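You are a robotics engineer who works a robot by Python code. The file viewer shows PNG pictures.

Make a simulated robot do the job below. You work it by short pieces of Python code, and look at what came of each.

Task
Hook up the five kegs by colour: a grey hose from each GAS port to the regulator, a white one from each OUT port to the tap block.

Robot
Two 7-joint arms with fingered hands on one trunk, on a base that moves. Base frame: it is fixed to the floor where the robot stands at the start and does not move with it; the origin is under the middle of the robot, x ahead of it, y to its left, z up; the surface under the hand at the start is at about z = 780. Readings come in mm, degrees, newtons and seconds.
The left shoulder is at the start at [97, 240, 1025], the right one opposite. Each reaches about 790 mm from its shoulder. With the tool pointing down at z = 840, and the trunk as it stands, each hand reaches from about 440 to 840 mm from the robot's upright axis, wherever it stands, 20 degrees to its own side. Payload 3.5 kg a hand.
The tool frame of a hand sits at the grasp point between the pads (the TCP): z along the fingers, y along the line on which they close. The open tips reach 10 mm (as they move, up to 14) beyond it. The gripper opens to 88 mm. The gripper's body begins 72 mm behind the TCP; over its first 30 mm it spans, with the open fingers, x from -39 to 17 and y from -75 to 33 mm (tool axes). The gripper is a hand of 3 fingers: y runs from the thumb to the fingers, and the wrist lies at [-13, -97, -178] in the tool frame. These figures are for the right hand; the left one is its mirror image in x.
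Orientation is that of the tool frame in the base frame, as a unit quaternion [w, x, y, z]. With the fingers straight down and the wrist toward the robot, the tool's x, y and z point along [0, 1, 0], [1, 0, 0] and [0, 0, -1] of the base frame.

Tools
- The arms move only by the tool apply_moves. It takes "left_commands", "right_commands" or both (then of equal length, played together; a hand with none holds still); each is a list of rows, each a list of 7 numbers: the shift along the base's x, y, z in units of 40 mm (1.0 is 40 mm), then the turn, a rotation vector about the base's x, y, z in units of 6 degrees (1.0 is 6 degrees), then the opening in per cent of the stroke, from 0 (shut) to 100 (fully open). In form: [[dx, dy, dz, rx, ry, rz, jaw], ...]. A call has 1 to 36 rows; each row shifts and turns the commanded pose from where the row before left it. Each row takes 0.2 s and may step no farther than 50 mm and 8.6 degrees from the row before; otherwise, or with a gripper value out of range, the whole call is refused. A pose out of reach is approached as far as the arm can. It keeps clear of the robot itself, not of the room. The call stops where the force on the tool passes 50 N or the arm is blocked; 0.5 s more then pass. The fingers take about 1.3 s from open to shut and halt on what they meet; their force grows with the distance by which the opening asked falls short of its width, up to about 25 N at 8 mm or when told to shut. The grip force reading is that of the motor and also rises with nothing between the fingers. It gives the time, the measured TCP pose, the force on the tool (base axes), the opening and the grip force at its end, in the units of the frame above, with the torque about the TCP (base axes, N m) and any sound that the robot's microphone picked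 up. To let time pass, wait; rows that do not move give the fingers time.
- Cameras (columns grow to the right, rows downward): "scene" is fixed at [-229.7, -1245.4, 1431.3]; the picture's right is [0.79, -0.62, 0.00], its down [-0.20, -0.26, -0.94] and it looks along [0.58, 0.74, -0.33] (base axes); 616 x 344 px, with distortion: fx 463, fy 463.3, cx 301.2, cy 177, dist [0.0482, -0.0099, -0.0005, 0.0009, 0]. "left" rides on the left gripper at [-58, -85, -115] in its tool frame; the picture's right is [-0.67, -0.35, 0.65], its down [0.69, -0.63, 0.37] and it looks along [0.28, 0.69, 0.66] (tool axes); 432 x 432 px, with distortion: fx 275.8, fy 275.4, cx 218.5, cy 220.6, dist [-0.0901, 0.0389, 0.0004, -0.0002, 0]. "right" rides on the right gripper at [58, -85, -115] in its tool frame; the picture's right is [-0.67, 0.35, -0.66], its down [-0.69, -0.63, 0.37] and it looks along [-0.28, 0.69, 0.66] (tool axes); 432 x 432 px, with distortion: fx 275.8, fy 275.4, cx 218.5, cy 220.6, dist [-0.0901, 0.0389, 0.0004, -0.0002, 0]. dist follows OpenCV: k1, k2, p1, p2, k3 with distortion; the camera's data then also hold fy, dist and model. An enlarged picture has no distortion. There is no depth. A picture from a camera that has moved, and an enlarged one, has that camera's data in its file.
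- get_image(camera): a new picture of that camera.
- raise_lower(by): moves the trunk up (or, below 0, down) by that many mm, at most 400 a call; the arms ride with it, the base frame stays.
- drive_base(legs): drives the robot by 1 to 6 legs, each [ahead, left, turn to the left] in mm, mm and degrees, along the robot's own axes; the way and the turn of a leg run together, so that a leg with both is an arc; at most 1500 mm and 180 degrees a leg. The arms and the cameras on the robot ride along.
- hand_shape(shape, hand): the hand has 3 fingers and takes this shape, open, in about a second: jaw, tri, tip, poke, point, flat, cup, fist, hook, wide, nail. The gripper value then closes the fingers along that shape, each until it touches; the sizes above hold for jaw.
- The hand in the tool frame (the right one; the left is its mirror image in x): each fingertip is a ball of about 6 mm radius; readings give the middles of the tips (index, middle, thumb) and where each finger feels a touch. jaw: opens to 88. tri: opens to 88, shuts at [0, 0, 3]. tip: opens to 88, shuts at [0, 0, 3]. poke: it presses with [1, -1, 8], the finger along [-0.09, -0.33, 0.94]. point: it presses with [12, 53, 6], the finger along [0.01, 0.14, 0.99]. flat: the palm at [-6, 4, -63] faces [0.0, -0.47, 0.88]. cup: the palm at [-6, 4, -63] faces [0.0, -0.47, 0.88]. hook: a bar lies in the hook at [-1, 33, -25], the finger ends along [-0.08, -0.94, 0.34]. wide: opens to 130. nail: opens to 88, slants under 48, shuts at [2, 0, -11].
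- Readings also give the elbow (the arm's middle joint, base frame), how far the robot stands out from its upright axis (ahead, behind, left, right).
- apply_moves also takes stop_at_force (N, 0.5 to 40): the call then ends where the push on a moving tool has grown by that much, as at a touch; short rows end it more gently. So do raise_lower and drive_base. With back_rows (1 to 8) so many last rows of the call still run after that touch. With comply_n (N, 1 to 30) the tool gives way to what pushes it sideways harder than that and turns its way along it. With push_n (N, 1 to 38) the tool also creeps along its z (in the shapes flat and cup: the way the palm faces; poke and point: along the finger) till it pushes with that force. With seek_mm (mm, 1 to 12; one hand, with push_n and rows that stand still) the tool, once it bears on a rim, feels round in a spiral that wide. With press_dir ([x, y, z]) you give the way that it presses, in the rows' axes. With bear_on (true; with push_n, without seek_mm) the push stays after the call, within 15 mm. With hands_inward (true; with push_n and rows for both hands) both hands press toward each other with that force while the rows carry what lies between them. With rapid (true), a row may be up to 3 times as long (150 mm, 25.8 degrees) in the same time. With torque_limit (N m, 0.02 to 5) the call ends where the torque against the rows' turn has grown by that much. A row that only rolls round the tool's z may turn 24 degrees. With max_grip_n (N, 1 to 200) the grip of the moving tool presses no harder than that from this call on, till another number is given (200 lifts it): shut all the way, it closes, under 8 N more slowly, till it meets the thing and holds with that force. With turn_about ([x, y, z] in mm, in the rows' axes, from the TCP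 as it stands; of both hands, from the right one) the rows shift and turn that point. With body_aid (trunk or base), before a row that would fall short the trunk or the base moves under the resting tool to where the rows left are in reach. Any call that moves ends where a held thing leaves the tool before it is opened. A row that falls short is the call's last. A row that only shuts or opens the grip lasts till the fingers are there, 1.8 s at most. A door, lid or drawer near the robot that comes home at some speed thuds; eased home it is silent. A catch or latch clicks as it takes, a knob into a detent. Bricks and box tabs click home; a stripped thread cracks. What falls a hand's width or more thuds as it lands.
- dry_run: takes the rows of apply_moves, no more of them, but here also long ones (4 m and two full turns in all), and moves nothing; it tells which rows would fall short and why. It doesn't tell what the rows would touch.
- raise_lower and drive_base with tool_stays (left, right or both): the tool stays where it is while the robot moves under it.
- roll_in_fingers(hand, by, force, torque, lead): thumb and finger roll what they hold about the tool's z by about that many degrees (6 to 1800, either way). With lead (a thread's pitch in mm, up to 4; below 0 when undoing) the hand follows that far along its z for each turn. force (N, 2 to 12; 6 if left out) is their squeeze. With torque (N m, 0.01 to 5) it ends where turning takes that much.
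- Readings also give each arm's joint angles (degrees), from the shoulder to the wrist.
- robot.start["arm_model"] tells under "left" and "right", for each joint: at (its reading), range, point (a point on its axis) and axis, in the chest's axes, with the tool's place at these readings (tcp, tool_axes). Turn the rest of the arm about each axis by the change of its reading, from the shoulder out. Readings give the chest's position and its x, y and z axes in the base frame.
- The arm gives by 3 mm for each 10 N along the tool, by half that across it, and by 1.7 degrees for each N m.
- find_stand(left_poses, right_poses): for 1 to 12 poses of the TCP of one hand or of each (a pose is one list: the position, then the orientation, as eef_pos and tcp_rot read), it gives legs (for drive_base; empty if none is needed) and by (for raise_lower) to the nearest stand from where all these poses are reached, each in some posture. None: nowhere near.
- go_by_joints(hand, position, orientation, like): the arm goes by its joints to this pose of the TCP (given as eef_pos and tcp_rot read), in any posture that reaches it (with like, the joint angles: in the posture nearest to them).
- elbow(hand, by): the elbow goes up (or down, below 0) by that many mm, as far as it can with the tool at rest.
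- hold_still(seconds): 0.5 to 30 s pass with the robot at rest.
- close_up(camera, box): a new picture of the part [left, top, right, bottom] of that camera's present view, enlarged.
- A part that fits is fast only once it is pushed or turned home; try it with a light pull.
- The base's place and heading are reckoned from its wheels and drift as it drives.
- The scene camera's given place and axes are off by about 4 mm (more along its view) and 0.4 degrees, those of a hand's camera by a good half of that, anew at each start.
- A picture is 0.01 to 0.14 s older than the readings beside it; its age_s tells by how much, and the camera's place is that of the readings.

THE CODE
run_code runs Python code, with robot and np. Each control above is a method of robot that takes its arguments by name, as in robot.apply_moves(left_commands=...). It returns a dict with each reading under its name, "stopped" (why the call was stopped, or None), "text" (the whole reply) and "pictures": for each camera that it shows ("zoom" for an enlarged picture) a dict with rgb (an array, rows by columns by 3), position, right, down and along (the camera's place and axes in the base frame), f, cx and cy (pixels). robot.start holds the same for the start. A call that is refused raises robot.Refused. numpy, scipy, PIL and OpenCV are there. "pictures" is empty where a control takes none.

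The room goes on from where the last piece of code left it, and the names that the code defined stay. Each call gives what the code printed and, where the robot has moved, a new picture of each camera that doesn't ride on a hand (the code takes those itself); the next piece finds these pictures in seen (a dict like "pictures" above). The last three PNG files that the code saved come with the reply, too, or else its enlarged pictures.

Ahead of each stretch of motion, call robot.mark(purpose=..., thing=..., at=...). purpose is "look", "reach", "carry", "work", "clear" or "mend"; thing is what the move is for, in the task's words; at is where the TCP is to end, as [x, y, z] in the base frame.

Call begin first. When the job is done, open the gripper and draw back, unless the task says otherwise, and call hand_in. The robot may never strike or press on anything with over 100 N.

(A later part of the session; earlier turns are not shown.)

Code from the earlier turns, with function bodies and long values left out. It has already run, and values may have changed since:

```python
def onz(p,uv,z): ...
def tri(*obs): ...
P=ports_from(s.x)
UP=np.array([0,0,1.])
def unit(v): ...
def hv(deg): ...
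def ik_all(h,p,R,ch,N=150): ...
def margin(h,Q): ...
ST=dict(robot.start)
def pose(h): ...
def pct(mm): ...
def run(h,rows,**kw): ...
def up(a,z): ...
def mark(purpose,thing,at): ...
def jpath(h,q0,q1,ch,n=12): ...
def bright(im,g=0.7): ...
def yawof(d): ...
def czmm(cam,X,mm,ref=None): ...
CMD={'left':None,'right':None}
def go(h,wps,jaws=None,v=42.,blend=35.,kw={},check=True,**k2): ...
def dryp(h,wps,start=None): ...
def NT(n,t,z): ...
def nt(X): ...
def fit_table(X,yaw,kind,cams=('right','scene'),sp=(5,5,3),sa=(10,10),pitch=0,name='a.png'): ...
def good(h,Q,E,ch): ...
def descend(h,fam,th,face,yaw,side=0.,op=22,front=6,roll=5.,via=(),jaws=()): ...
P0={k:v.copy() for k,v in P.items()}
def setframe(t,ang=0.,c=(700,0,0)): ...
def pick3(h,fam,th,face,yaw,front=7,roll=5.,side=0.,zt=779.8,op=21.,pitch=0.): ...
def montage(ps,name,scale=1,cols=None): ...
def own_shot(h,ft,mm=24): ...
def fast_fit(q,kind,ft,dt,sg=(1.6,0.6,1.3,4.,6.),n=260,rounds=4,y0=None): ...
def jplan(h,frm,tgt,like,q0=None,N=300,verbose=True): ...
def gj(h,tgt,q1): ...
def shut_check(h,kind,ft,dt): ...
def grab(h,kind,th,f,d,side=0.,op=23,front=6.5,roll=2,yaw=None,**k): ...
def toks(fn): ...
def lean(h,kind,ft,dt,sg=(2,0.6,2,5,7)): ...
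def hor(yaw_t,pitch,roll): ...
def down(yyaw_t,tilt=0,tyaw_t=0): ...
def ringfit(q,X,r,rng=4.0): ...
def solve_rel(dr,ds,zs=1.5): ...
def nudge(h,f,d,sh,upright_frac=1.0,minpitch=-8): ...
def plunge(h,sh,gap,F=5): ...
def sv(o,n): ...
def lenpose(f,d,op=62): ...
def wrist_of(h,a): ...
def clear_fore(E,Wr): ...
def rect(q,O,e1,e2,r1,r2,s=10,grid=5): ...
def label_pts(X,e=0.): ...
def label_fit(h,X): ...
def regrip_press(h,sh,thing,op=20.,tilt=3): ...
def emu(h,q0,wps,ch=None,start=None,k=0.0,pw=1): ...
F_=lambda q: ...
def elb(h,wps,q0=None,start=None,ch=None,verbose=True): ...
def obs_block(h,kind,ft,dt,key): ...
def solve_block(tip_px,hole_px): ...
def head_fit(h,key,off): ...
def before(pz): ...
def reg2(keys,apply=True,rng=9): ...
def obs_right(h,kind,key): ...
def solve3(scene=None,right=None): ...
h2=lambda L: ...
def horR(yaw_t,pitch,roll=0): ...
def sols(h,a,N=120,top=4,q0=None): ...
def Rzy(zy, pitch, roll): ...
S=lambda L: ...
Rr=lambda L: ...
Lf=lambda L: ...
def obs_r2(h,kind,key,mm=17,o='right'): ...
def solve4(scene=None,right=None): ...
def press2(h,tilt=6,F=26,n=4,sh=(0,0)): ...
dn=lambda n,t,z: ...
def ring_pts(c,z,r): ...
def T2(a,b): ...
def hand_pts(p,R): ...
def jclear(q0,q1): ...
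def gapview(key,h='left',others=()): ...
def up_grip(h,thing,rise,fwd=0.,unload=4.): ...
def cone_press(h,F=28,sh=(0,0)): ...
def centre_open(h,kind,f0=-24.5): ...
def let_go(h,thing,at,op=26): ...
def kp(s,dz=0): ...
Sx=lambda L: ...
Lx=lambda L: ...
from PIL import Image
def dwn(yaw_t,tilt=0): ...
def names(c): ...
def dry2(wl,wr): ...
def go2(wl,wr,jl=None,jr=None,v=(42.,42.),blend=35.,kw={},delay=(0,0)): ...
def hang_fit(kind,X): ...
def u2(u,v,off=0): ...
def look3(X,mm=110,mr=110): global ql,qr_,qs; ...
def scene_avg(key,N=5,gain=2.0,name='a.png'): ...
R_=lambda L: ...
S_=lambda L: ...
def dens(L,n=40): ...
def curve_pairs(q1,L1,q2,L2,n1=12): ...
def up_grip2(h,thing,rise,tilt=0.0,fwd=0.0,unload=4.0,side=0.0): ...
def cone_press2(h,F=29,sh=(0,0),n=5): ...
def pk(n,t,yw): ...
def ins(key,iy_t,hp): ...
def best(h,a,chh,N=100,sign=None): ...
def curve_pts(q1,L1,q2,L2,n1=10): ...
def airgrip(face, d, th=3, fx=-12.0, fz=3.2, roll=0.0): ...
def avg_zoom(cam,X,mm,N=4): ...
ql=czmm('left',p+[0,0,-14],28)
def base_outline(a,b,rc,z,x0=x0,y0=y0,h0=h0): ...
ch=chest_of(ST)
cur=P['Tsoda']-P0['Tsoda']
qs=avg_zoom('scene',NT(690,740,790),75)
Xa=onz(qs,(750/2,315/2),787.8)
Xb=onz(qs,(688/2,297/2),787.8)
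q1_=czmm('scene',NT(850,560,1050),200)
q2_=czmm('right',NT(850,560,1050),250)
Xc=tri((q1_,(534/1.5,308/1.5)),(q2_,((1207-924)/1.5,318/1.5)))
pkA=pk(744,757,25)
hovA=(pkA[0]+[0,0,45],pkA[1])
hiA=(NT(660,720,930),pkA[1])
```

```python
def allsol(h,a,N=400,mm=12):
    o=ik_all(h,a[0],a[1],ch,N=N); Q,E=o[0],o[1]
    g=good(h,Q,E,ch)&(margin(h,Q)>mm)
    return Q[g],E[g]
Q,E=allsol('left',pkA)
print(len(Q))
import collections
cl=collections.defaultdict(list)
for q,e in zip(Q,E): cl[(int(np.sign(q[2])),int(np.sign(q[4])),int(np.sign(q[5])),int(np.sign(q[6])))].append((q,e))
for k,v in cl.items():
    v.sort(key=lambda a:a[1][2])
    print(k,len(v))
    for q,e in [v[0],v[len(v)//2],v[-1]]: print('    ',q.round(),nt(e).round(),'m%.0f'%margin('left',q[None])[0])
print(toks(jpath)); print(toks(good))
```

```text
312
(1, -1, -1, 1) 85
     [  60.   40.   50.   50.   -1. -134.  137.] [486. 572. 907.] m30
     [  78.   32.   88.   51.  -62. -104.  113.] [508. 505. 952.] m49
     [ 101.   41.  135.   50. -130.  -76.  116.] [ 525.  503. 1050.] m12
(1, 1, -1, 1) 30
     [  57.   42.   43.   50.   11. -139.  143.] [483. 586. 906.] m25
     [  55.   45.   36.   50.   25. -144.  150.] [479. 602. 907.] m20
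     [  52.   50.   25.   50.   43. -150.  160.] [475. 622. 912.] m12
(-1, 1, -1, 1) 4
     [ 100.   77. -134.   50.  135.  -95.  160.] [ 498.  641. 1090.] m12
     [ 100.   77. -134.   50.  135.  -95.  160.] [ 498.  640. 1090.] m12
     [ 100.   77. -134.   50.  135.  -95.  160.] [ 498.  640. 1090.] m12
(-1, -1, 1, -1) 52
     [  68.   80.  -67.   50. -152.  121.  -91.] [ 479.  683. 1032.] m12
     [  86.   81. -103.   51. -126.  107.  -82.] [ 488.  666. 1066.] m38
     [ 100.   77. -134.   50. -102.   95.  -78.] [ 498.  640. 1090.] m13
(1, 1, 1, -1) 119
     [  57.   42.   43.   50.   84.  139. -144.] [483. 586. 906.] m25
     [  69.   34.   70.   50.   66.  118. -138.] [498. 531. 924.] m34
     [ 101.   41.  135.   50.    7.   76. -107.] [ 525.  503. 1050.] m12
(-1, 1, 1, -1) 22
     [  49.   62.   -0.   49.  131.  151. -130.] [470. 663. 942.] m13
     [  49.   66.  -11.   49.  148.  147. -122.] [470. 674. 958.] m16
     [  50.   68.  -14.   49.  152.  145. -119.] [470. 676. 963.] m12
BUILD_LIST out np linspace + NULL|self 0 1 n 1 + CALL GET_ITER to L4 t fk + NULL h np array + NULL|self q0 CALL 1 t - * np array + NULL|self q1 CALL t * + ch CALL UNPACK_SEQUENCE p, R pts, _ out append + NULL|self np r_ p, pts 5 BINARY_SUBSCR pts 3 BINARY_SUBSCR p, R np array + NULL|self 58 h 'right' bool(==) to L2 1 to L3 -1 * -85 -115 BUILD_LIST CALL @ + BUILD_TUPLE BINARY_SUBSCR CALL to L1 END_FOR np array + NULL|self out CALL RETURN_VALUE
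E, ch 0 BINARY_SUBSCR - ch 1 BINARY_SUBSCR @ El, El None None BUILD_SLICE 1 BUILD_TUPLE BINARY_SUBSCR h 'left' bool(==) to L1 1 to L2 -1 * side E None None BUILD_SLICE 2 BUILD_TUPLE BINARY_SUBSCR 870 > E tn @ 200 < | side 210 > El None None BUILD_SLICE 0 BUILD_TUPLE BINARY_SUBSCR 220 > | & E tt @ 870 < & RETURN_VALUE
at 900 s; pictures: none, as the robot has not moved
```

```python
qnow=np.array(ST['left_joint angles'])
def sweep(q0,q1,n=20):
    jp=jpath('left',q0,q1,ch,n)
    return np.array([np.r_[nt(r_[:3]),nt(r_[3:6]),nt(r_[6:9]),nt(r_[9:])] for r_ in jp])
def safe(S):
    # how far tcp/wrist/cam intrude past n=575 while right of t=560
    w=0
    for i,rad in ((0,20),(3,55),(9,25)):
        k=S[:,i+1]<520+rad
        if k.any(): w=max(w,(S[k,i]+rad).max())
    return w
for T in [(NT(720,748,850),pkA[1]),(NT(690,735,900),pkA[1]),(NT(640,715,930),pkA[1])]:
    Q,E=allsol('left',T,N=300,mm=22)
    k=(Q[:,5]<0)&(Q[:,6]>0)
    res=[]
    for q in Q[k]:
        S=sweep(qnow,q); res.append((safe(S),S[:,2].min(),S[:,8].min(),np.abs(q-qnow).max(),q))
    res.sort(key=lambda a:a[0])
    print(nt(T[0]))
    for a in res[:3]+res[-1:]: print('  n %.0f zmin %.0f elb %.0f dq %.0f'%a[:4],a[4].round())
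```

```text
[720. 748. 850.]
  n 715 zmin 850 elb 957 dq 167 [ 107.   37.  125.   60. -123.  -78.  108.]
  n 723 zmin 850 elb 957 dq 167 [ 107.   37.  124.   60. -122.  -78.  108.]
  n 724 zmin 850 elb 957 dq 166 [ 106.   37.  123.   60. -121.  -79.  107.]
  n 833 zmin 850 elb 918 dq 125 [  65.   37.   55.   60.   -8. -141.  130.]
[690. 735. 900.]
  n 670 zmin 900 elb 957 dq 176 [ 119.   34.  125.   73. -132.  -73.  104.]
  n 671 zmin 900 elb 957 dq 176 [ 119.   34.  124.   73. -132.  -73.  104.]
  n 675 zmin 900 elb 957 dq 174 [ 118.   33.  123.   73. -130.  -74.  103.]
  n 798 zmin 900 elb 927 dq 113 [  71.   31.   61.   74.  -22. -142.  118.]
[640. 715. 930.]
  n 620 zmin 930 elb 957 dq 184 [ 130.   28.  125.   90. -140.  -65.  101.]
  n 623 zmin 930 elb 957 dq 180 [ 128.   27.  123.   90. -136.  -67.   98.]
  n 624 zmin 930 elb 957 dq 178 [ 127.   26.  122.   90. -134.  -67.   97.]
  n 757 zmin 930 elb 927 dq 107 [  75.   23.   64.   91.  -36. -139.  103.]
at 900 s; pictures: none, as the robot has not moved
```

```python
print(np.round(pkA[1],2)); print(np.round(hor(-155,87,0),2))
cands={
'a':[(NT(510,330,1030),hor(-35,50,0)),(NT(540,560,1000),hor(-80,80,0)),(NT(640,700,930),hor(-125,87,0)),(NT(720,748,860),pkA[1]),hovA],
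'b':[(NT(540,330,1030),hor(-50,40,0)),(NT(600,560,1000),hor(-100,60,0)),(NT(680,700,930),hor(-140,75,0)),(NT(720,748,860),pkA[1]),hovA],
'c':[(NT(520,400,1000),hor(-20,60,0)),(NT(620,680,950),hor(-50,87,0)),(NT(700,740,900),hor(-110,87,0)),(NT(720,748,860),pkA[1]),hovA],
}
for k,w in cands.items():
    print(k); elb('left',w)
    try: print(dryp('left',w))
    except Exception as e: print('ERR',e)
```

```text
[[-0.99 -0.11  0.05]
 [-0.11  0.99  0.04]
 [-0.05  0.03 -1.  ]]
[[-0.99 -0.11 -0.05]
 [-0.11  0.99 -0.01]
 [ 0.05  0.   -1.  ]]
a
  end [  51.   71.  -12.   54.  102. -162. -170.] elbow [470. 684. 979.] min clear 182 min ez 962 err 73.0 margin 2
  end [ -64.  131.   46.   71.  124. -106. -170.] elbow [ 447.  681. 1134.] min clear 183 min ez 962 err 338.8 margin 2
  end [ -64.  131.   46.   71.  124. -106. -170.] elbow [ 447.  681. 1134.] min clear 183 min ez 963 err 339.1 margin 2
  end [ -64.  131.   46.   71.  124. -106. -170.] elbow [ 447.  681. 1134.] min clear 183 min ez 962 err 335.1 margin 2
v 42 23 left hand would fall short: row 9, 10, 11, 12, 13, 14, 15, 16, 17, 18, 19, 20, 21, 22 (row 9: joint 5 at its end (1 is at the shoulder); short by 25.0 mm and 6.0 degrees; another posture of the arm reaches the last pose; with body_aid the robot looks for a place from which the rows are in reach)
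left fingertips at the last pose, as now bent (base frame): [[939.0, 499.0, 834.0], [924.0, 497.0, 833.
False
b
  end [  51.   71.  -12.   54.  102. -162. -170.] elbow [470. 684. 979.] min clear 183 min ez 962 err 122.2 margin 2
  end [  51.   71.  -12.   54.  102. -162. -170.] elbow [470. 684. 979.] min clear 110 min ez 890 err 58.4 margin 2
  end [ -64.  145.   73.    4.  162. -162. -170.] elbow [ 473.  602. 1142.] min clear 130 min ez 909 err 208.7 margin 2
  end [  51.   71.  -12.   54.  102. -162. -170.] elbow [470. 684. 979.] min clear 152 min ez 931 err 110.2 margin 2
v 42 22 left hand would fall short: row 8, 9, 10, 11, 12, 13, 14, 15, 16, 17, 18, 19 (row 8: joint 5 at its end (1 is at the shoulder); short by 7.0 mm and 2.0 degrees; another posture of the arm reaches the last pose; with body_aid the robot looks for a place from which the rows are in reach)
left fingertips at the last pose, as now bent (base frame): [[938.0, 499.0, 834.0], [924.0, 497.0, 833.0], [937.0
False
c
  end [  51.   71.  -12.   54.  102. -162. -170.] elbow [470. 684. 979.] min clear 180 min ez 960 err 171.5 margin 2
  end [ -64.  131.   46.   71.  124. -106. -170.] elbow [ 447.  681. 1134.] min clear 180 min ez 960 err 142.9 margin 2
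  end [  51.   71.  -12.   54.  102. -162. -170.] elbow [470. 684. 979.] min clear 134 min ez 913 err 236.2 margin 2
  end [  51.   71.  -12.   54.  102. -162. -170.] elbow [470. 684. 979.] min clear 180 min ez 960 err 142.3 margin 2
v 42 28 left hand would fall short: row 11, 12, 13, 14, 15, 16, 17, 18, 19, 20, 21, 22, 23, 24, 25, 26, 27 (row 11: joint 1, 5 at its end (1 is at the shoulder); short by 12.0 mm and 2.0 degrees; another posture of the arm reaches the last pose; with body_aid the robot looks for a place from which the rows are in reach)
left fingertips at the last pose, as now bent (base frame): [[938.0, 499.0, 834.0], [9
False
at 900 s; pictures: scene
```

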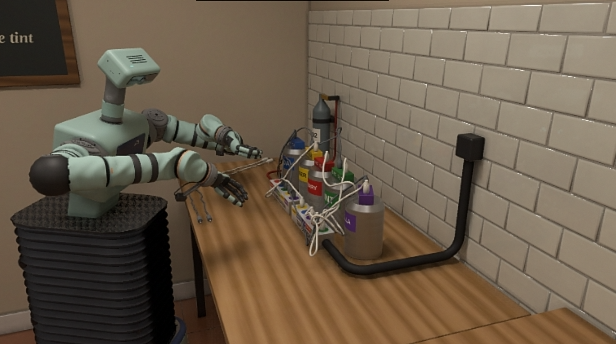

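```python
cands={
'a':[(NT(520,330,1030),hor(20,45,0)),(NT(560,580,1000),hor(80,80,0)),(NT(640,700,930),hor(150,87,0)),(NT(720,748,860),pkA[1]),hovA],
'b':[(NT(540,400,1030),hor(20,35,0)),(NT(600,680,1000),hor(70,60,0)),(NT(680,780,950),hor(130,80,0)),(NT(720,760,880),hor(180,88,0)),hovA],
'c':[(NT(520,400,1000),hor(10,60,0)),(NT(620,680,950),hor(50,87,0)),(NT(700,740,900),hor(130,87,0)),(NT(720,748,860),pkA[1]),hovA],
}
for k,w in cands.items():
    print(k); elb('left',w)
    try: print(dryp('left',w))
    except Exception as e: print('ERR',e)
```

```text
a
  end [-64. 145.  19.  49. 152. -90. 152.] elbow [ 473.  623. 1125.] min clear 177 min ez 956 err 10.5 margin 2
  end [-64. 145.  19.  49. 152. -90. 152.] elbow [ 473.  623. 1125.] min clear 177 min ez 957 err 10.5 margin 2
  end [-64. 145.  19.  49. 152. -90. 152.] elbow [ 473.  623. 1125.] min clear 177 min ez 957 err 10.5 margin 2
  end [-64. 145.  19.  49. 152. -90. 152.] elbow [ 473.  623. 1125.] min clear 177 min ez 957 err 10.5 margin 2
v 42 33 left hand would fall short: row 9 (row 9: joint 4, 6 at its end (1 is at the shoulder); short by 19.0 mm and 5.0 degrees; another posture of the arm reaches the last pose; with body_aid the robot looks for a place from which the rows are in reach)
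left fingertips at the last pose, as now bent (base frame): [[939.0, 499.0, 834.0], [924.0, 498.0, 833.0], [938.0, 464.0, 833.0]]
False
b
  end [ 88.  33.  96.  53. -78. -99. 108.] elbow [518. 490. 995.] min clear 44 min ez 824 err 29.6 margin 2
  end [ 95.  35. 110.  53. -98. -90. 108.] elbow [ 522.  485. 1027.] min clear 44 min ez 824 err 29.6 margin 2
  end [ 93.  35. 106.  53. -92. -92. 107.] elbow [ 521.  485. 1018.] min clear 44 min ez 824 err 29.6 margin 2
  end [  98.   36.  114.   53. -104.  -87.  108.] elbow [ 523.  485. 1037.] min clear 44 min ez 824 err 93.5 margin 2
v 42 32 left hand would fall short: row 4, 5, 6, 7, 8, 9, 10, 11, 12, 13, 14, 32 (row 4: joint 4 at its end (1 is at the shoulder); short by 27.0 mm and 4.0 degrees; another posture of the arm reaches the last pose; with body_aid the robot looks for a place from which the rows are in reach)
left fingertips at the last pose, as now bent (base frame): [[938.0, 499.0, 834.0], [923.0, 497.0, 833.0], [937.0, 4
False
c
  end [ 100.   83. -118.   53.  129. -108.  166.] elbow [ 485.  664. 1102.] min clear 91 min ez 871 err 5.3 margin 2
  end [ 101.   83. -120.   53.  129. -108.  165.] elbow [ 485.  663. 1104.] min clear 90 min ez 870 err 5.3 margin 2
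  end [-64. 145.  19.  49. 152. -90. 152.] elbow [ 473.  623. 1125.] min clear 91 min ez 870 err 10.5 margin 2
  end [ 101.   83. -121.   53.  129. -107.  165.] elbow [ 485.  662. 1104.] min clear 90 min ez 870 err 5.3 margin 2
v 42 35 every row is in reach
left fingertips at the last pose, as now bent (base frame): [[938.0, 500.0, 834.0], [923.0, 498.0, 833.0], [937.0, 464.0, 833.0]]
True
at 900 s; pictures: scene
```

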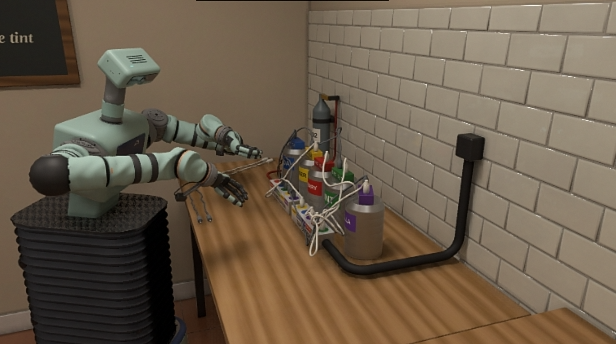

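```python
def rep(w,q0=None,start=None,pr=False):
    out=[]
    for pw,k in ((1,3),(1,1),(3,3),(7,3),(1,0)):
        o=emu('left',qnow if q0 is None else q0,w,ch=ch,start=start,k=k,pw=pw)
        out.append((o[:,10].min(),o[:,11].max(),margin('left',o[:,:7]).min(),o[-1,:7]))
        if pr and (pw,k)==(1,1):
            for r_ in o[::8]: print('   ',r_[:7].round(),nt(r_[7:10]).round(),r_[10:].round())
    return out
w=cands['c']
for a in rep(w,pr=True): print('clear %.0f err %.1f m %.0f'%a[:3],a[3].round())
```

```text
[ 75.  43. -41. 130.  47. -94.   7.] [510. 508. 957.] [178.   0.]
    [  71.   55.  -28.  141.   73. -108.   27.] [512. 578. 979.] [200.   0.]
    [  58.   53.    0.  142.  110. -135.   42.] [492. 607. 938.] [158.   5.]
    [ 19.  88.  29. 139. 111. -91.  27.] [ 398.  772. 1041.] [261.   0.]
    [   4.   75.   47.  130.  117. -103.   25.] [357. 793. 977.] [197.   0.]
    [  -3.   70.   55.  117.  120. -108.   22.] [328. 804. 960.] [180.   0.]
    [  -6.   70.   56.  103.  117. -108.   23.] [320. 808. 963.] [183.   0.]
    [  -8.   71.   53.  105.  104. -103.   39.] [318. 810. 968.] [188.   0.]
    [  -9.   74.   48.  104.   93. -101.   58.] [324. 811. 983.] [203.   0.]
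    [  -8.   80.   40.  100.   87. -103.   79.] [ 339.  807. 1006.] [226.   0.]
    [  -4.   88.   27.   93.   87. -105.  100.] [ 364.  796. 1038.] [258.   0.]
    [   6.   97.    8.   89.   93. -109.  124.] [ 386.  779. 1072.] [286.   0.]
    [  29.   94.  -13.   83.   99. -125.  147.] [ 413.  760. 1056.] [275.   0.]
    [  44.   88.  -26.   73.  108. -140.  169.] [ 438.  736. 1039.] [259.   0.]
    [ 107.   88. -122.   60.  129. -112.  170.] [ 473.  677. 1123.] [254.   0.]
clear 91 err 5.3 m 2 [ 100.   83. -118.   53.  129. -108.  166.]
clear 90 err 5.3 m 2 [ 101.   83. -120.   53.  129. -108.  165.]
clear 91 err 10.5 m 2 [-64. 145.  19.  49. 152. -90. 152.]
clear 90 err 5.3 m 2 [ 101.   83. -121.   53.  129. -107.  165.]
clear 90 err 5.3 m 2 [ 101.   83. -121.   53.  130. -107.  165.]
at 900 s; pictures: none, as the robot has not moved
```

```python
import itertools
T=(NT(722,748,870),pkA[1])
QT,ET=allsol('left',T,N=500,mm=25)
print(len(QT))
# thin out
keep=[]
for q in QT:
    if all(np.abs(q-k).max()>10 for k in keep): keep.append(q)
print(len(keep))
def dev(S):
    a,b=S[0,:3],S[-1,:3]; u=unit(b-a); v=S[:,:3]-a
    s=np.clip(v@u,0,np.linalg.norm(b-a))
    return np.linalg.norm(v-s[:,None]*u,axis=1).max()
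res=[]
for n,t,z,yw,pt in itertools.product((560,620,680),(560,640,720),(920,1000),(-20,10,40),(45,75)):
    if n>600 and t<600: continue
    w=[(NT(545,400,1000),hor((yw-18)/2-5,(pt+15)/2,0)),(NT(n,t,z),hor(yw,pt,0))]
    o=emu('left',qnow,w,ch=ch,k=1,pw=1)
    if o[:,11].max()>1 or o[:,10].min()<110: continue
    m=margin('left',o[:,:7]).min()
    if m<5: continue
    q0=o[-1,:7]
    for q in keep:
        S=sweep(q0,q,12)
        if safe(S)>600 or S[:,2].min()<860 or S[:,8].min()<900 or S[:,11].min()<860 or S[:,[0,3,9]].max()>850: continue
        L=np.linalg.norm(np.diff(S[:,:3],axis=0),axis=1).sum()
        res.append((np.abs(q-q0).max()+L/5,L,dev(S),m,(n,t,z,yw,pt),q0.round(),q.round()))
res.sort(key=lambda a:a[0])
for a in res[:12]: print('%.0f L %.0f dev %.0f m %.0f'%a[:4],*a[4:])
```

```text
135
14
at 900 s; pictures: none, as the robot has not moved
```

```python
res=[]
for n,t,z,yw,pt in itertools.product((580,660,720),(580,660,740),(920,1000),(-30,0,30),(50,80)):
    if n>600 and t<600: continue
    w=[(NT(560,400,1000),hor(-35,45,0)),(NT(n,t,z),hor(yw,pt,0))]
    o=emu('left',qnow,w,ch=ch,k=1,pw=1)
    m=margin('left',o[:,:7]).min()
    if o[:,11].max()>1 or o[:,10].min()<100 or m<4:
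        continue
    q0=o[-1,:7]
    for q in keep:
        S=sweep(q0,q,12)
        L=np.linalg.norm(np.diff(S[:,:3],axis=0),axis=1).sum()
        res.append((np.abs(q-q0).max()+L/5,L,dev(S),m,safe(S),S[:,2].min(),S[:,8].min(),S[:,11].min(),S[:,[0,3,9]].max(),(n,t,z,yw,pt),q0.round(),q.round()))
res.sort(key=lambda a:a[0])
print(len(res))
for a in res[:14]: print('%.0f L %.0f dev %.0f m %.0f safe %.0f z %.0f el %.0f cam %.0f nmax %.0f'%a[:9],*a[9:])
```

```text
770
197 L 177 dev 66 m 6 safe 0 z 849 el 919 cam 974 nmax 807 (720, 740, 920, 30, 80) [  5.  88.  28.  63. 135. -92. -36.] [  69.   37.   58.   59.  -15. -139.  126.]
200 L 194 dev 77 m 6 safe 0 z 852 el 920 cam 977 nmax 807 (720, 740, 920, 30, 80) [  5.  88.  28.  63. 135. -92. -36.] [  72.   36.   63.   60.  -26. -132.  121.]
203 L 257 dev 79 m 6 safe 0 z 865 el 920 cam 985 nmax 807 (720, 660, 920, 30, 80) [  5.  90.  23.  77. 130. -81. -26.] [  69.   37.   58.   59.  -15. -139.  126.]
205 L 129 dev 50 m 6 safe 0 z 870 el 941 cam 985 nmax 814 (720, 740, 920, 0, 80) [  43.   88.   -3.   36.  154. -126.  -56.] [  72.   36.   63.   60.  -26. -132.  121.]
206 L 121 dev 43 m 6 safe 0 z 868 el 934 cam 985 nmax 813 (720, 740, 920, 0, 80) [  43.   88.   -3.   36.  154. -126.  -56.] [  69.   37.   58.   59.  -15. -139.  126.]
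209 L 332 dev 93 m 6 safe 0 z 850 el 899 cam 976 nmax 807 (660, 660, 920, 30, 80) [-13.  81.  45.  94. 125. -86. -16.] [  69.   37.   58.   59.  -15. -139.  126.]
209 L 279 dev 106 m 6 safe 0 z 827 el 895 cam 956 nmax 807 (660, 740, 920, 30, 80) [-15.  79.  51.  81. 131. -95. -27.] [  69.   37.   58.   59.  -15. -139.  126.]
210 L 166 dev 56 m 6 safe 0 z 870 el 934 cam 985 nmax 810 (720, 660, 920, 0, 80) [  32.   89.   -1.   59.  152. -107.  -51.] [  69.   37.   58.   59.  -15. -139.  126.]
211 L 249 dev 81 m 6 safe 0 z 857 el 927 cam 980 nmax 807 (720, 740, 1000, 30, 80) [  5.  99.  26.  56. 147. -98. -33.] [  69.   37.   58.   59.  -15. -139.  126.]
214 L 291 dev 97 m 6 safe 0 z 866 el 922 cam 985 nmax 807 (720, 660, 920, 30, 80) [  5.  90.  23.  77. 130. -81. -26.] [  72.   36.   63.   60.  -26. -132.  121.]
215 L 325 dev 104 m 6 safe 0 z 863 el 893 cam 971 nmax 807 (720, 660, 920, 30, 50) [ -4.  73.  39. 104.  88. -70. -23.] [  69.   37.   58.   59.  -15. -139.  126.]
215 L 244 dev 95 m 6 safe 0 z 841 el 884 cam 965 nmax 807 (720, 740, 920, 30, 50) [ -5.  68.  48.  93.  97. -75. -40.] [  69.   37.   58.   59.  -15. -139.  126.]
215 L 273 dev 109 m 6 safe 0 z 844 el 884 cam 966 nmax 807 (720, 740, 920, 30, 50) [ -5.  68.  48.  93.  97. -75. -40.] [  72.   36.   63.   60.  -26. -132.  121.]
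215 L 353 dev 106 m 6 safe 0 z 855 el 874 cam 971 nmax 807 (660, 660, 920, 30, 50) [-13.  66.  49. 117.  88. -76. -18.] [  69.   37.   58.   59.  -15. -139.  126.]
at 900 s; pictures: none, as the robot has not moved
```

```python
w=[(NT(545,360,1010),hor(-35,42,0)),(NT(600,560,975),hor(-20,68,0)),(NT(700,665,930),hor(0,80,0))]
for a in rep(w): print('clear %.0f err %.1f m %.0f'%a[:3],a[3].round())
ok=dryp('left',w)
```

```text
clear 180 err 0.0 m 6 [  21.   87.   15.   64.  150. -111.  -45.]
clear 181 err 0.0 m 6 [  19.   92.   10.   64.  154. -105.  -50.]
clear 181 err 0.0 m 6 [  19.   92.    9.   64.  155. -104.  -50.]
clear 181 err 0.0 m 6 [  18.   93.    9.   64.  155. -104.  -51.]
clear 181 err 0.0 m 5 [  17.   96.    5.   64.  159. -101.  -54.]
v 42 15 every row is in reach
left fingertips at the last pose, as now bent (base frame): [[867.0, 394.0, 927.0], [881.0, 389.0, 929.0], [883.0, 426.0, 928.0]]
at 900 s; pictures: scene
```

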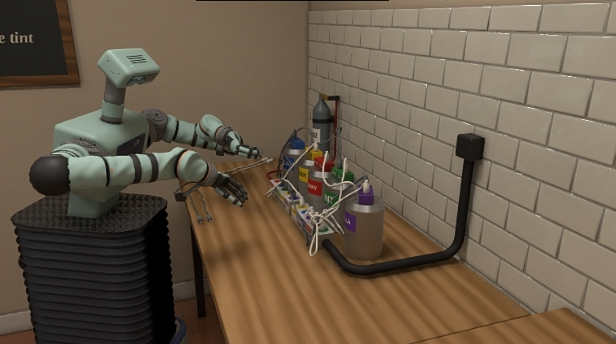

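```python
w=[(NT(550,360,1010),hor(-32,40,0)),(NT(605,560,975),hor(-15,60,0)),(NT(705,670,935),hor(8,68,0))]
rr=rep(w)
for a in rr: print('clear %.0f err %.1f m %.0f'%a[:3],a[3].round())
if max(a[1] for a in rr)<1 and dryp('left',w):
    mark('reach','white hose for the soda keg',hovA[0])
    r=go('left',w,jaws=[pct(22)]*3,v=44)
    qnow=np.array(ST['left_joint angles'])
    res=[]
    for q in QT:
        S=sweep(qnow,q,12); L=np.linalg.norm(np.diff(S[:,:3],axis=0),axis=1).sum()
        res.append((np.abs(q-qnow).max()+L/5,L,dev(S),safe(S),S[:,2].min(),S[:,8].min(),S[:,11].min(),S[:,[0,3,9]].max(),q.round()))
    res.sort(key=lambda a:a[0])
    for a in res[:40:4]: print('%.0f L %.0f dev %.0f safe %.0f z %.0f el %.0f cam %.0f nmax %.0f'%a[:8],a[8])
```

```text
clear 180 err 0.1 m 6 [  7.  80.  36.  79. 131. -98. -44.]
clear 180 err 0.0 m 6 [  3.  83.  35.  79. 134. -92. -47.]
clear 181 err 0.0 m 6 [  1.  84.  35.  79. 135. -91. -48.]
clear 180 err 0.0 m 6 [  1.  84.  35.  79. 135. -90. -48.]
clear 180 err 0.0 m 6 [ -1.  85.  35.  79. 136. -89. -49.]
v 42 15 every row is in reach
left fingertips at the last pose, as now bent (base frame): [[876.0, 396.0, 931.0], [890.0, 393.0, 937.0], [886.0, 429.0, 934.0]]
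t 904.8  l p [883.5, 411.5, 933.3] F [-0.5, 0.0, 0.2] w 21.9 gf 0.0 q [-1, 85, 36, 80, 135, -90, -48] ez 1022
   | stops so far: 1
   err [ 1.6  1.4 -1.7] ang 0.10 rows 16
226 L 274 dev 77 safe 0 z 854 el 912 cam 978 nmax 807 [  70.   36.   61.   60.  -20. -136.  123.]
226 L 267 dev 73 safe 0 z 854 el 912 cam 978 nmax 807 [  70.   37.   59.   60.  -18. -137.  125.]
226 L 260 dev 69 safe 0 z 853 el 912 cam 978 nmax 807 [  69.   37.   58.   59.  -15. -139.  126.]
226 L 297 dev 89 safe 0 z 855 el 913 cam 979 nmax 807 [  73.   35.   65.   60.  -29. -131.  119.]
243 L 336 dev 109 safe 0 z 857 el 915 cam 980 nmax 807 [  77.   33.   71.   60.  -41. -123.  114.]
257 L 364 dev 122 safe 0 z 858 el 918 cam 980 nmax 807 [  80.   33.   76.   60.  -49. -119.  111.]
265 L 382 dev 130 safe 0 z 857 el 919 cam 980 nmax 807 [  81.   32.   78.   60.  -53. -116.  109.]
271 L 396 dev 136 safe 0 z 857 el 920 cam 980 nmax 807 [  82.   32.   80.   60.  -56. -114.  108.]
292 L 445 dev 158 safe 0 z 857 el 925 cam 980 nmax 807 [  87.   32.   87.   60.  -67. -107.  105.]
300 L 466 dev 166 safe 0 z 856 el 927 cam 980 nmax 807 [  88.   31.   90.   60.  -71. -105.  105.]
at 905 s; pictures: scene
```

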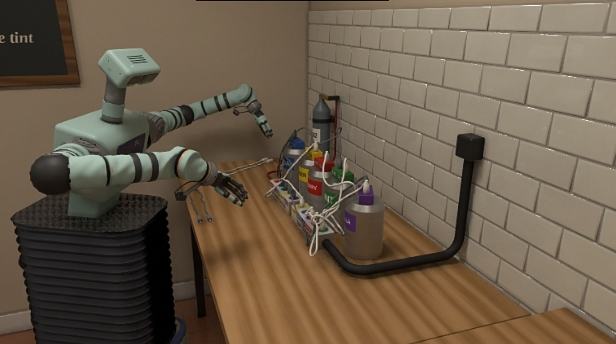

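```python
q1=res[0][8]
S=sweep(qnow,q1,10); print(S.round())
r=gj('left',T,q1)
look3(NT(735,755,820),110,300)
```

```text
[[ 702.  670.  938.  634.  757. 1108.  362.  796. 1023.  594.  740. 1023.]
 [ 719.  710.  938.  634.  772. 1111.  370.  789.  999.  598.  744. 1028.]
 [ 731.  748.  934.  635.  784. 1109.  381.  777.  975.  609.  743. 1027.]
 [ 740.  780.  925.  639.  792. 1101.  394.  760.  954.  628.  738. 1023.]
 [ 744.  803.  912.  647.  794. 1089.  410.  738.  936.  656.  733. 1017.]
 [ 746.  816.  895.  658.  790. 1076.  428.  712.  922.  689.  729. 1009.]
 [ 745.  819.  877.  672.  777. 1062.  446.  681.  913.  723.  727.  999.]
 [ 741.  812.  861.  689.  757. 1049.  463.  648.  910.  755.  725.  988.]
 [ 736.  797.  852.  708.  728. 1040.  479.  611.  912.  779.  719.  978.]
 [ 728.  774.  852.  727.  691. 1036.  492.  573.  920.  796.  708.  973.]
 [ 719.  747.  865.  744.  646. 1039.  502.  534.  934.  805.  689.  979.]]
t 907.9  l p [922.5, 477.5, 870.1] F [1.0, 0.1, -0.3] w 21.9 gf 0.0 q [71, 35, 61, 62, -22, -136, 122] ez 937
   | stops so far: 1
at 908 s; pictures: scene, a.png, b.png
```

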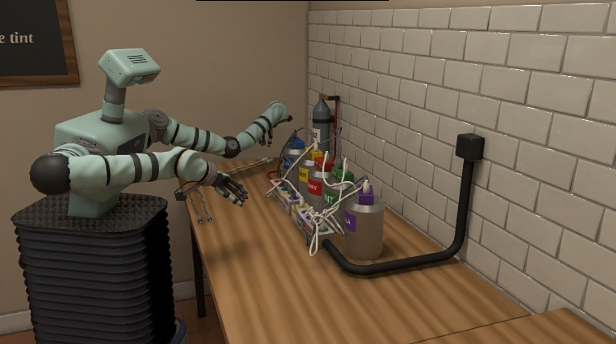

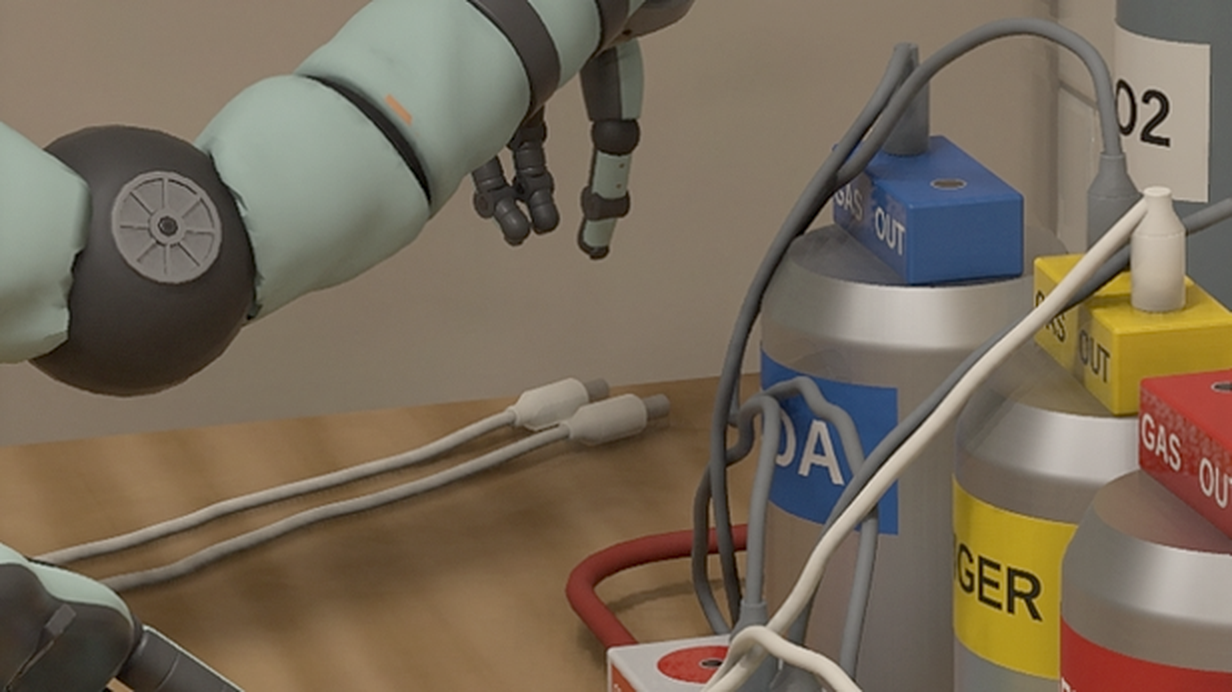

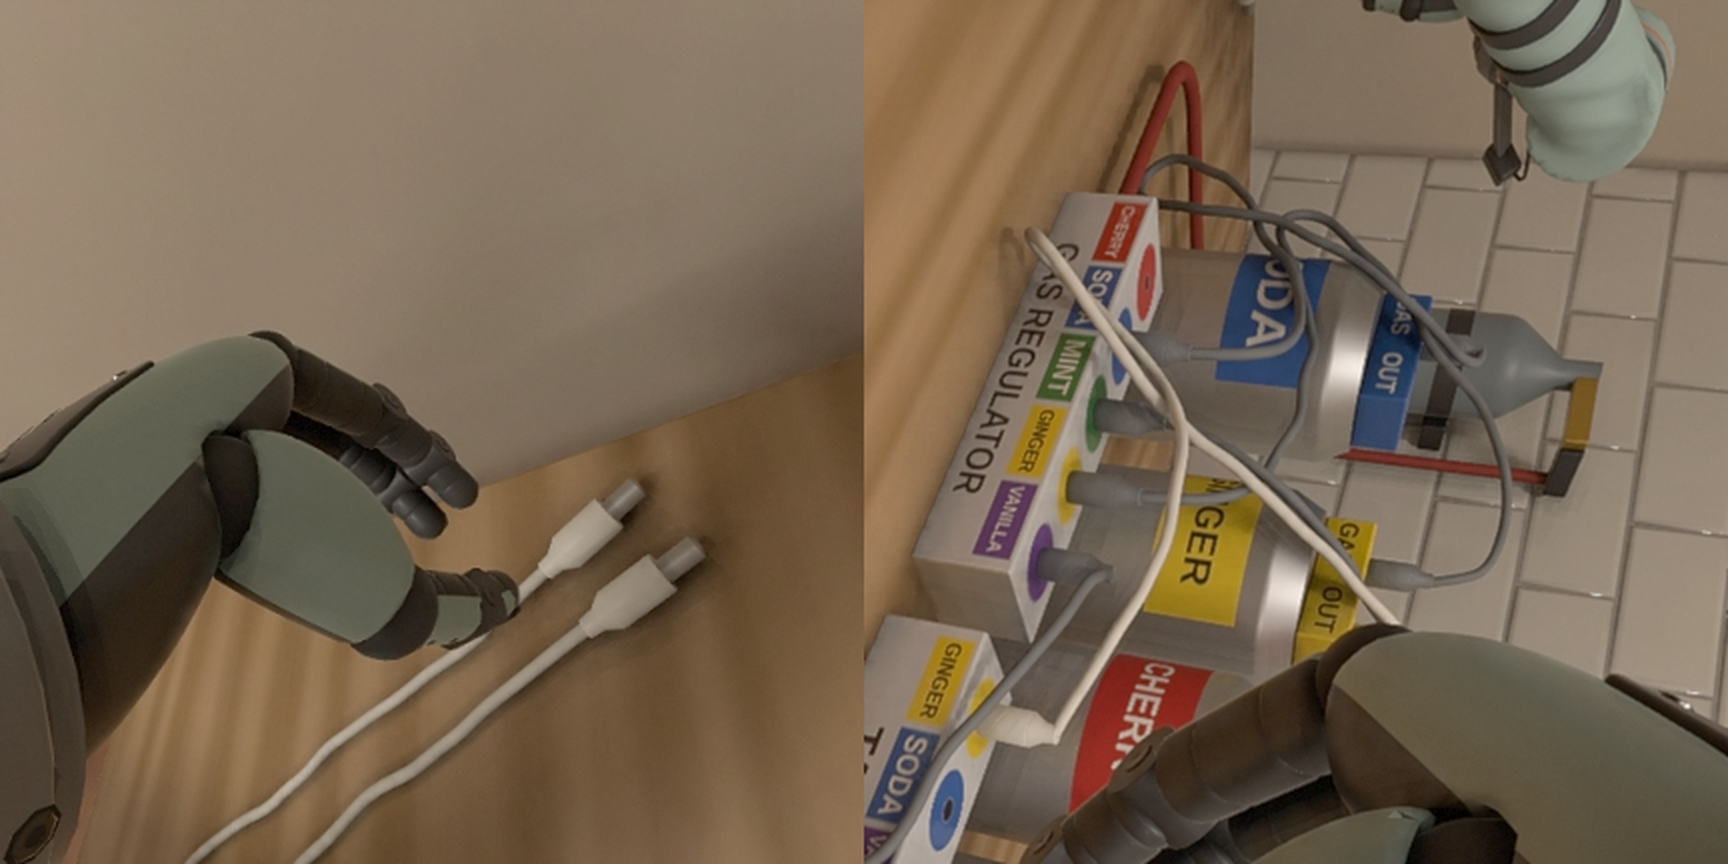

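```python
Xa=onz(ql,(662/2,577/2),787.8); Xb=onz(ql,(607/2,517/2),787.8); print(nt(Xa),nt(Xb))
fa,da,ia=fit_table(Xa,25-18.6,'W',cams=('left',),sp=(4,4,0.5),sa=(8,2),name=None)
fb,db,ib=fit_table(Xb,25-18.6,'W',cams=('left',),sp=(4,4,0.5),sa=(8,2),name=None)
montage(ia+ib,'a.png',1.5)
u=hv(yawof(da)); v=np.cross(UP,u)
print('b rel a', (fb-fa)@u,(fb-fa)@v)
print(toks(descend)); print(toks(shut_check))
```

```text
[750.76 754.11 787.8 ] [734.27 782.68 787.8 ]
plug [952.5  477.79 787.18] nt [750.35 756.64 787.18] yaw 6.4 pitch -1.0 sc 0.57
plug [946.39 509.79 787.66] nt [734.35 785.03 787.66] yaw 10.7 pitch -0.5 sc 0.58
b rel a -2.485171008738779 32.48770303222407
pick3 + NULL h, fam th, face yaw, op side, front roll ('op', 'side', 'front', 'roll') CALL_KW UNPACK_SEQUENCE a, ft dt settle + NULL h CALL go + NULL h list + NULL via CALL up + NULL a 1.5 CALL BUILD_LIST + via TO_BOOL to L1 22 to L2 40 list + NULL jaws CALL pct + NULL op CALL BUILD_LIST + 15 ('v', 'jaws', 'blend') CALL_KW r r 'stopped' BINARY_SUBSCR TO_BOOL to L3 ST h '_force' + BINARY_SUBSCR 2 BINARY_SUBSCR 8 bool(>) to L4 print + NULL 'check!' CALL None pose + NULL h CALL UNPACK_SEQUENCE p R a 0 BINARY_SUBSCR p - e -1.0 e 2 STORE_SUBSCR e None 2 COPY COPY COPY BINARY_SLICE 0.7 *= SWAP SWAP SWAP STORE_SLICE run + NULL h BUILD_LIST e 40 / tolist + NULL|self CALL LIST_EXTEND 0 LIST_APPEND 0 LIST_APPEND 0 LIST_APPEND pct + NULL op CALL LIST_APPEND 0 0 0 0 0 0 pct + NULL op CALL BUILD_LIST BUILD_LIST 3.5 BUILD_LIST (0, 0, -1) LIST_EXTEND ('push_n', 'press_dir') CALL_KW r None CMD h STORE_SUBSCR print + NULL '   above nominal %.1f' pose + NULL h CALL 0 BINARY_SUBSCR 2 BINARY_SUBSCR a 0 BINARY_SUBSCR 2 BINARY_SUBSCR - % 'xy' pose + NULL h CALL 0 BINARY_SUBSCR a 0 BINARY_SUBSCR - None 2 BINARY_SLICE CALL ft, dt pose +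 NULL h CALL 0 BINARY_SUBSCR 2 BINARY_SUBSCR a 0 BINARY_SUBSCR 2 BINARY_SUBSCR - BUILD_TUPLE RETURN_VALUE
grip + NULL h 0 6 2.0 BUILD_LIST (0, 0, -1) LIST_EXTEND ('max_grip_n', 'push_n', 'press_dir') CALL_KW r None CMD h STORE_SUBSCR ST h '_grip_force' + BINARY_SUBSCR 4.5 bool(<) to L1 grip + NULL h 0 CALL r own_shot + NULL h, ft CALL q fast_fit + NULL q, kind ft, dt (2.2, 0.6, 1.3, 4.0, 4.0) ('sg',) CALL_KW UNPACK_SEQUENCE f1, d1 im, sc inl, im FEED 'im' STORE_SUBSCR montage + NULL im BUILD_LIST 'a.png' 1 CALL f1 2 BINARY_SUBSCR d1 2 BINARY_SUBSCR f1 0 BINARY_SUBSCR * d1 0 BINARY_SUBSCR / - z0, f1 1 BINARY_SUBSCR d1 1 BINARY_SUBSCR f1 0 BINARY_SUBSCR * d1 0 BINARY_SUBSCR / - y0 z0, y0 0.0 - 0.7 * - 4.7 < COPY TO_BOOL to L4 10 abs + NULL f1 0 BINARY_SUBSCR CALL SWAP COPY < COPY TO_BOOL to L2 14.6 < to L3 SWAP COPY TO_BOOL to L4 abs + NULL d1 2 BINARY_SUBSCR CALL 0.14 < COPY TO_BOOL to L4 inl 0.55 > COPY TO_BOOL to L4 ST h '_grip_width' + BINARY_SUBSCR 8.5 > okk print + NULL okk TO_BOOL to L5 'grip ok' to L6 'GRIP DOUBTFUL' CALL tame + NULL h, f1 d1 CALL d1, okk BUILD_TUPLE RETURN_VALUE
at 908 s; pictures: a.png
```

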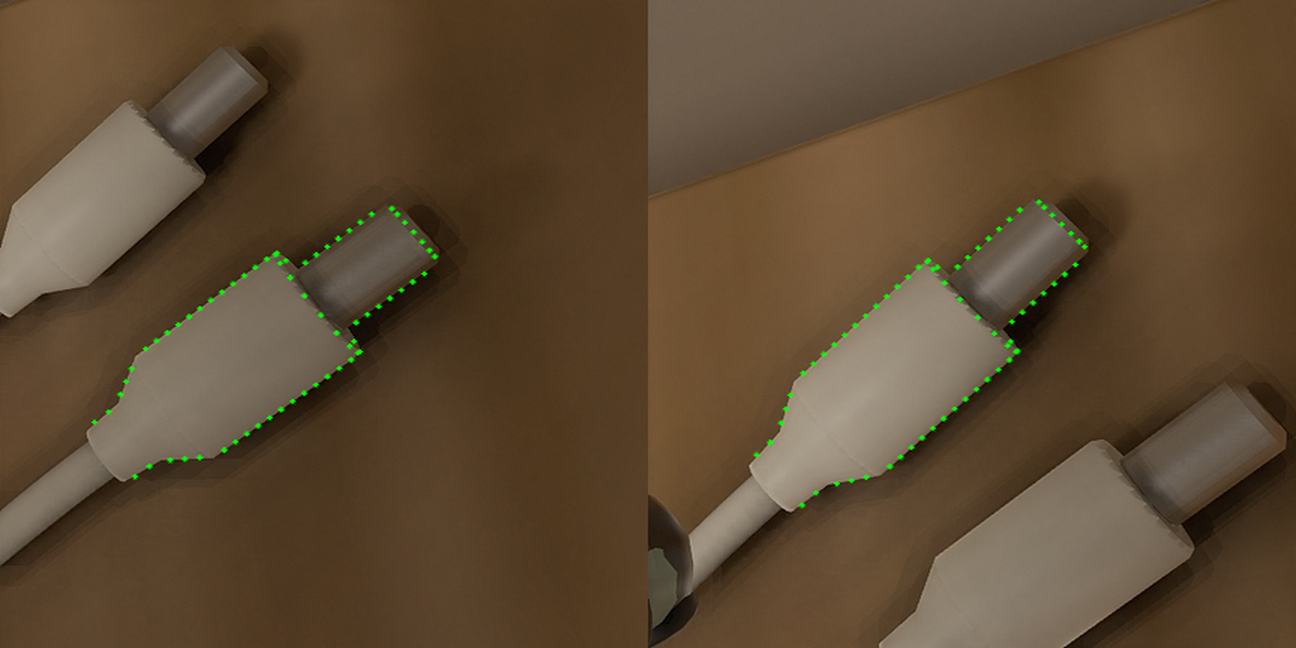

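```python
a,_,_=pick3('left','B',3,fa,yawof(da),op=22,front=7.8,roll=2)
qnow=np.array(ST['left_joint angles'])
o=emu('left',qnow,[up(a,25),a],ch=ch); print(o[-1].round())
if o[:,10].min()>100 and o[:,11].max()<1:
    mark('reach','white hose for the soda keg',a[0])
    res=grab('left','W',3,fa,da,op=22,front=7.8,roll=2,via=[up(a,25)],jaws=[pct(22)])
    print(res)
```

```text
[  66.   37.   61.   47.  -21. -124.  128.  645.  364.  921.  141.    0.]
t 909.2  l p [939.9, 477.7, 794.9] F [0.0, -0.5, 6.1] w 22.3 gf 0.2 q [67, 37, 62, 49, -22, -125, 127] ez 921
   | left_touch: [-, [9.4, 30.0, 1.5], -]
   | stops so far: 1
   err [0.3 0.8 2.6] ang 0.41 rows 4
t 909.7  l p [941.0, 476.6, 794.6] F [0.7, -0.1, 4.8] w 22.3 gf 0.1 q [67, 37, 62, 49, -22, -125, 127] ez 916
   | left_touch: [-, [9.7, 29.8, 1.2], -]
   | stops so far: 1
   above nominal 3.8 xy [ 1.44 -0.35]
not down
None
at 910 s; pictures: scene
```

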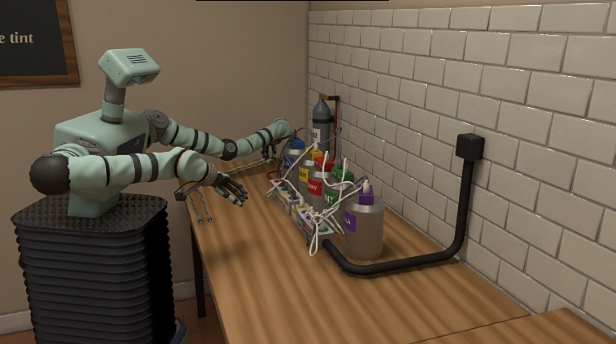

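```python
ql=czmm('left',pose('left')[0],40); qs=avg_zoom('scene',pose('left')[0],30)
Image.fromarray(np.hstack([bright(ql['rgb']),np.pad(bright(qs['rgb']),((0,432-qs['rgb'].shape[0]),(0,0),(0,0)))])).resize((1572,648),Image.LANCZOS).save('a.png')
print(ST['left_fingertips'])
p,R=pose('left'); print(R.T@(fa-p),R.T@(fb-p))
```

```text
[[-4.2, 16.2, 3.8], [8.4, 17.0, 3.0], [-0.1, -17.8, 2.1]]
[-11.17  -0.42   7.98] [-8.67 32.06  8.71]
at 910 s; pictures: a.png
```

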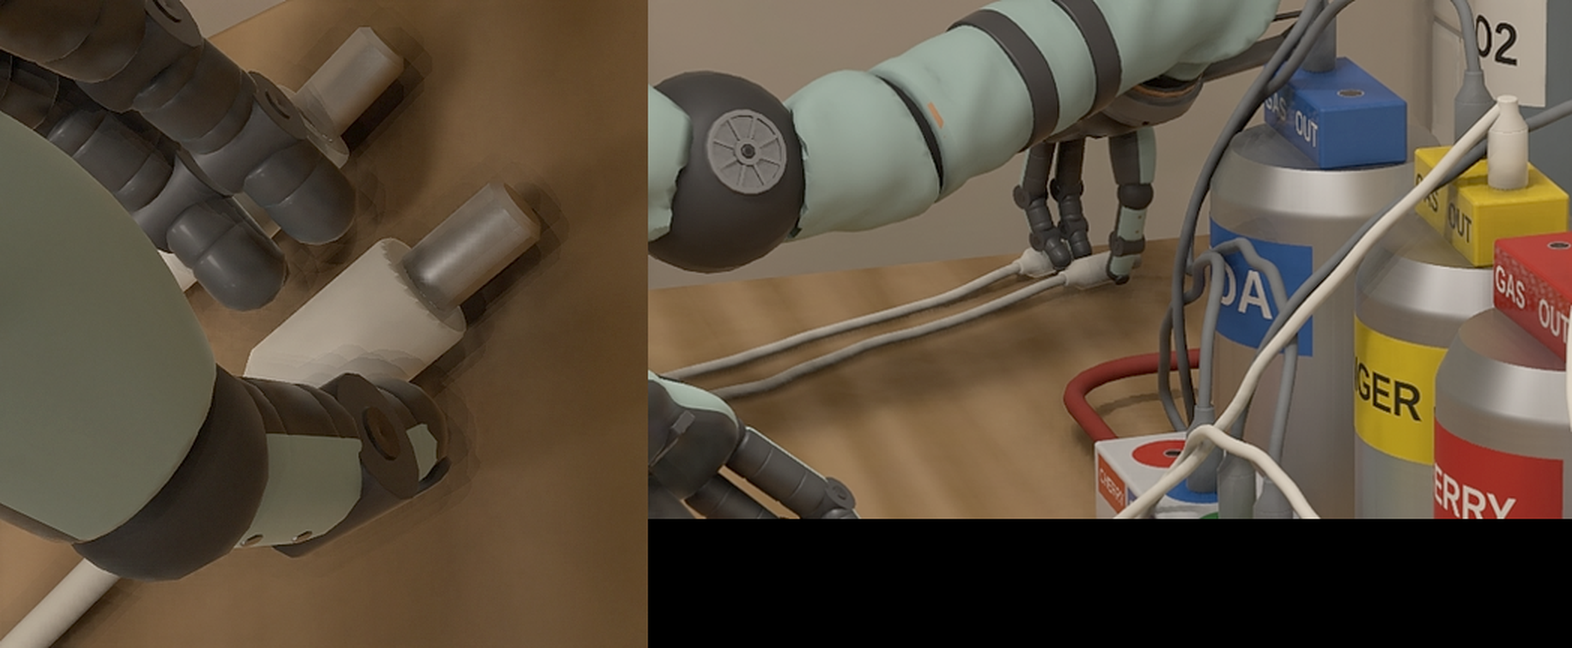

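```python
sh=-1.5*R[:,1]; 
r=run('left',[[sh[0]/40,sh[1]/40,0,0,0,0,pct(17)],[0,0,-0.05,0,0,0,pct(17)],[0,0,-0.03,0,0,0,pct(17)],[0,0,0,0,0,0,pct(17)]],push_n=3.5,press_dir=[0,0,-1]); CMD['left']=None
p,R=pose('left'); print(p[2]-a[0][2], R.T@(fa-p), ST['left_fingertips'])
ql=czmm('left',pose('left')[0],40); Image.fromarray(bright(ql['rgb'])).resize((648,648),Image.LANCZOS).save('a.png')
```

```text
t 911.0  l p [940.4, 475.4, 793.9] F [-0.1, 0.2, 4.3] w 14.7 gf 2.1 q [67, 36, 62, 49, -22, -125, 128] ez 920
   | left_touch: [[-5.0, 8.2, 4.3], [9.0, 7.6, 3.6], [0.2, -5.7, 4.7]]
   | stops so far: 1
3.0636224856483523 [-11.94   0.73   7.36] [[-5.8, 11.4, 3.6], [9.1, 14.2, 3.4], [-0.9, -10.2, 1.6]]
at 911 s; pictures: scene, a.png
```

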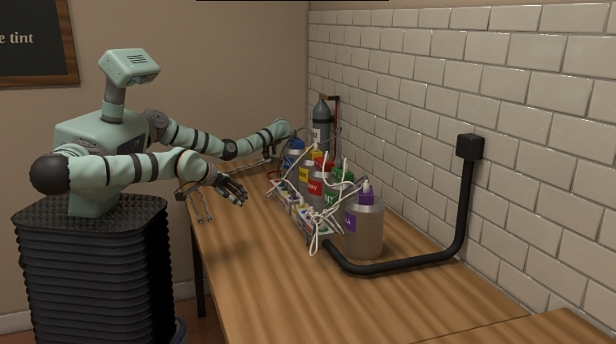

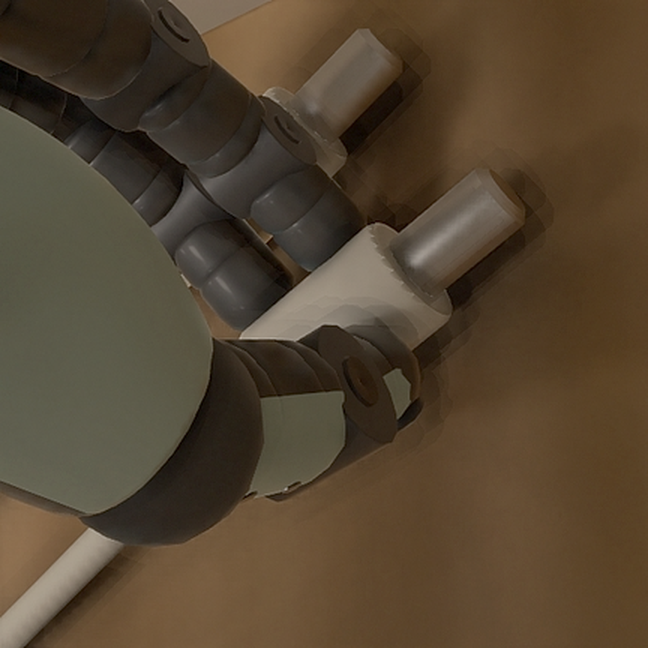

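```python
r=run('left',[[0,0,-0.04,0,0,0,pct(17)],[0,0,-0.03,0,0,0,pct(17)],[0,0,0,0,0,0,pct(17)]],push_n=7,press_dir=[0,0,-1]); CMD['left']=None
p,R=pose('left'); print(p[2]-a[0][2], R.T@(fa-p), ST['left_fingertips'])
q=own_shot('left',np.array([-11,0,4.]))
f1,d1,im,sc,inl=fast_fit(q,'W',np.array([-11,0,4.]),np.array([-1,0,0.05]))
montage([im],'a.png',1.5)
```

```text
t 911.8  l p [940.6, 473.0, 793.6] F [1.5, -2.7, 7.2] w 17.3 gf 0.9 q [67, 36, 61, 49, -22, -125, 128] ez 920
   | left_touch: [-, [9.6, 28.1, 0.0], -]
   | stops so far: 1
2.7636224856483977 [-12.02   3.1    7.18] [[-5.3, 12.8, 2.8], [8.8, 12.2, 2.1], [-0.7, -12.4, 2.1]]
inhand [-10.92   3.7    8.24] yaw 0.6 pitch 3.5 z0 7.6 y0 3.6 sc 0.211 [0.72]
at 912 s; pictures: scene, a.png
```

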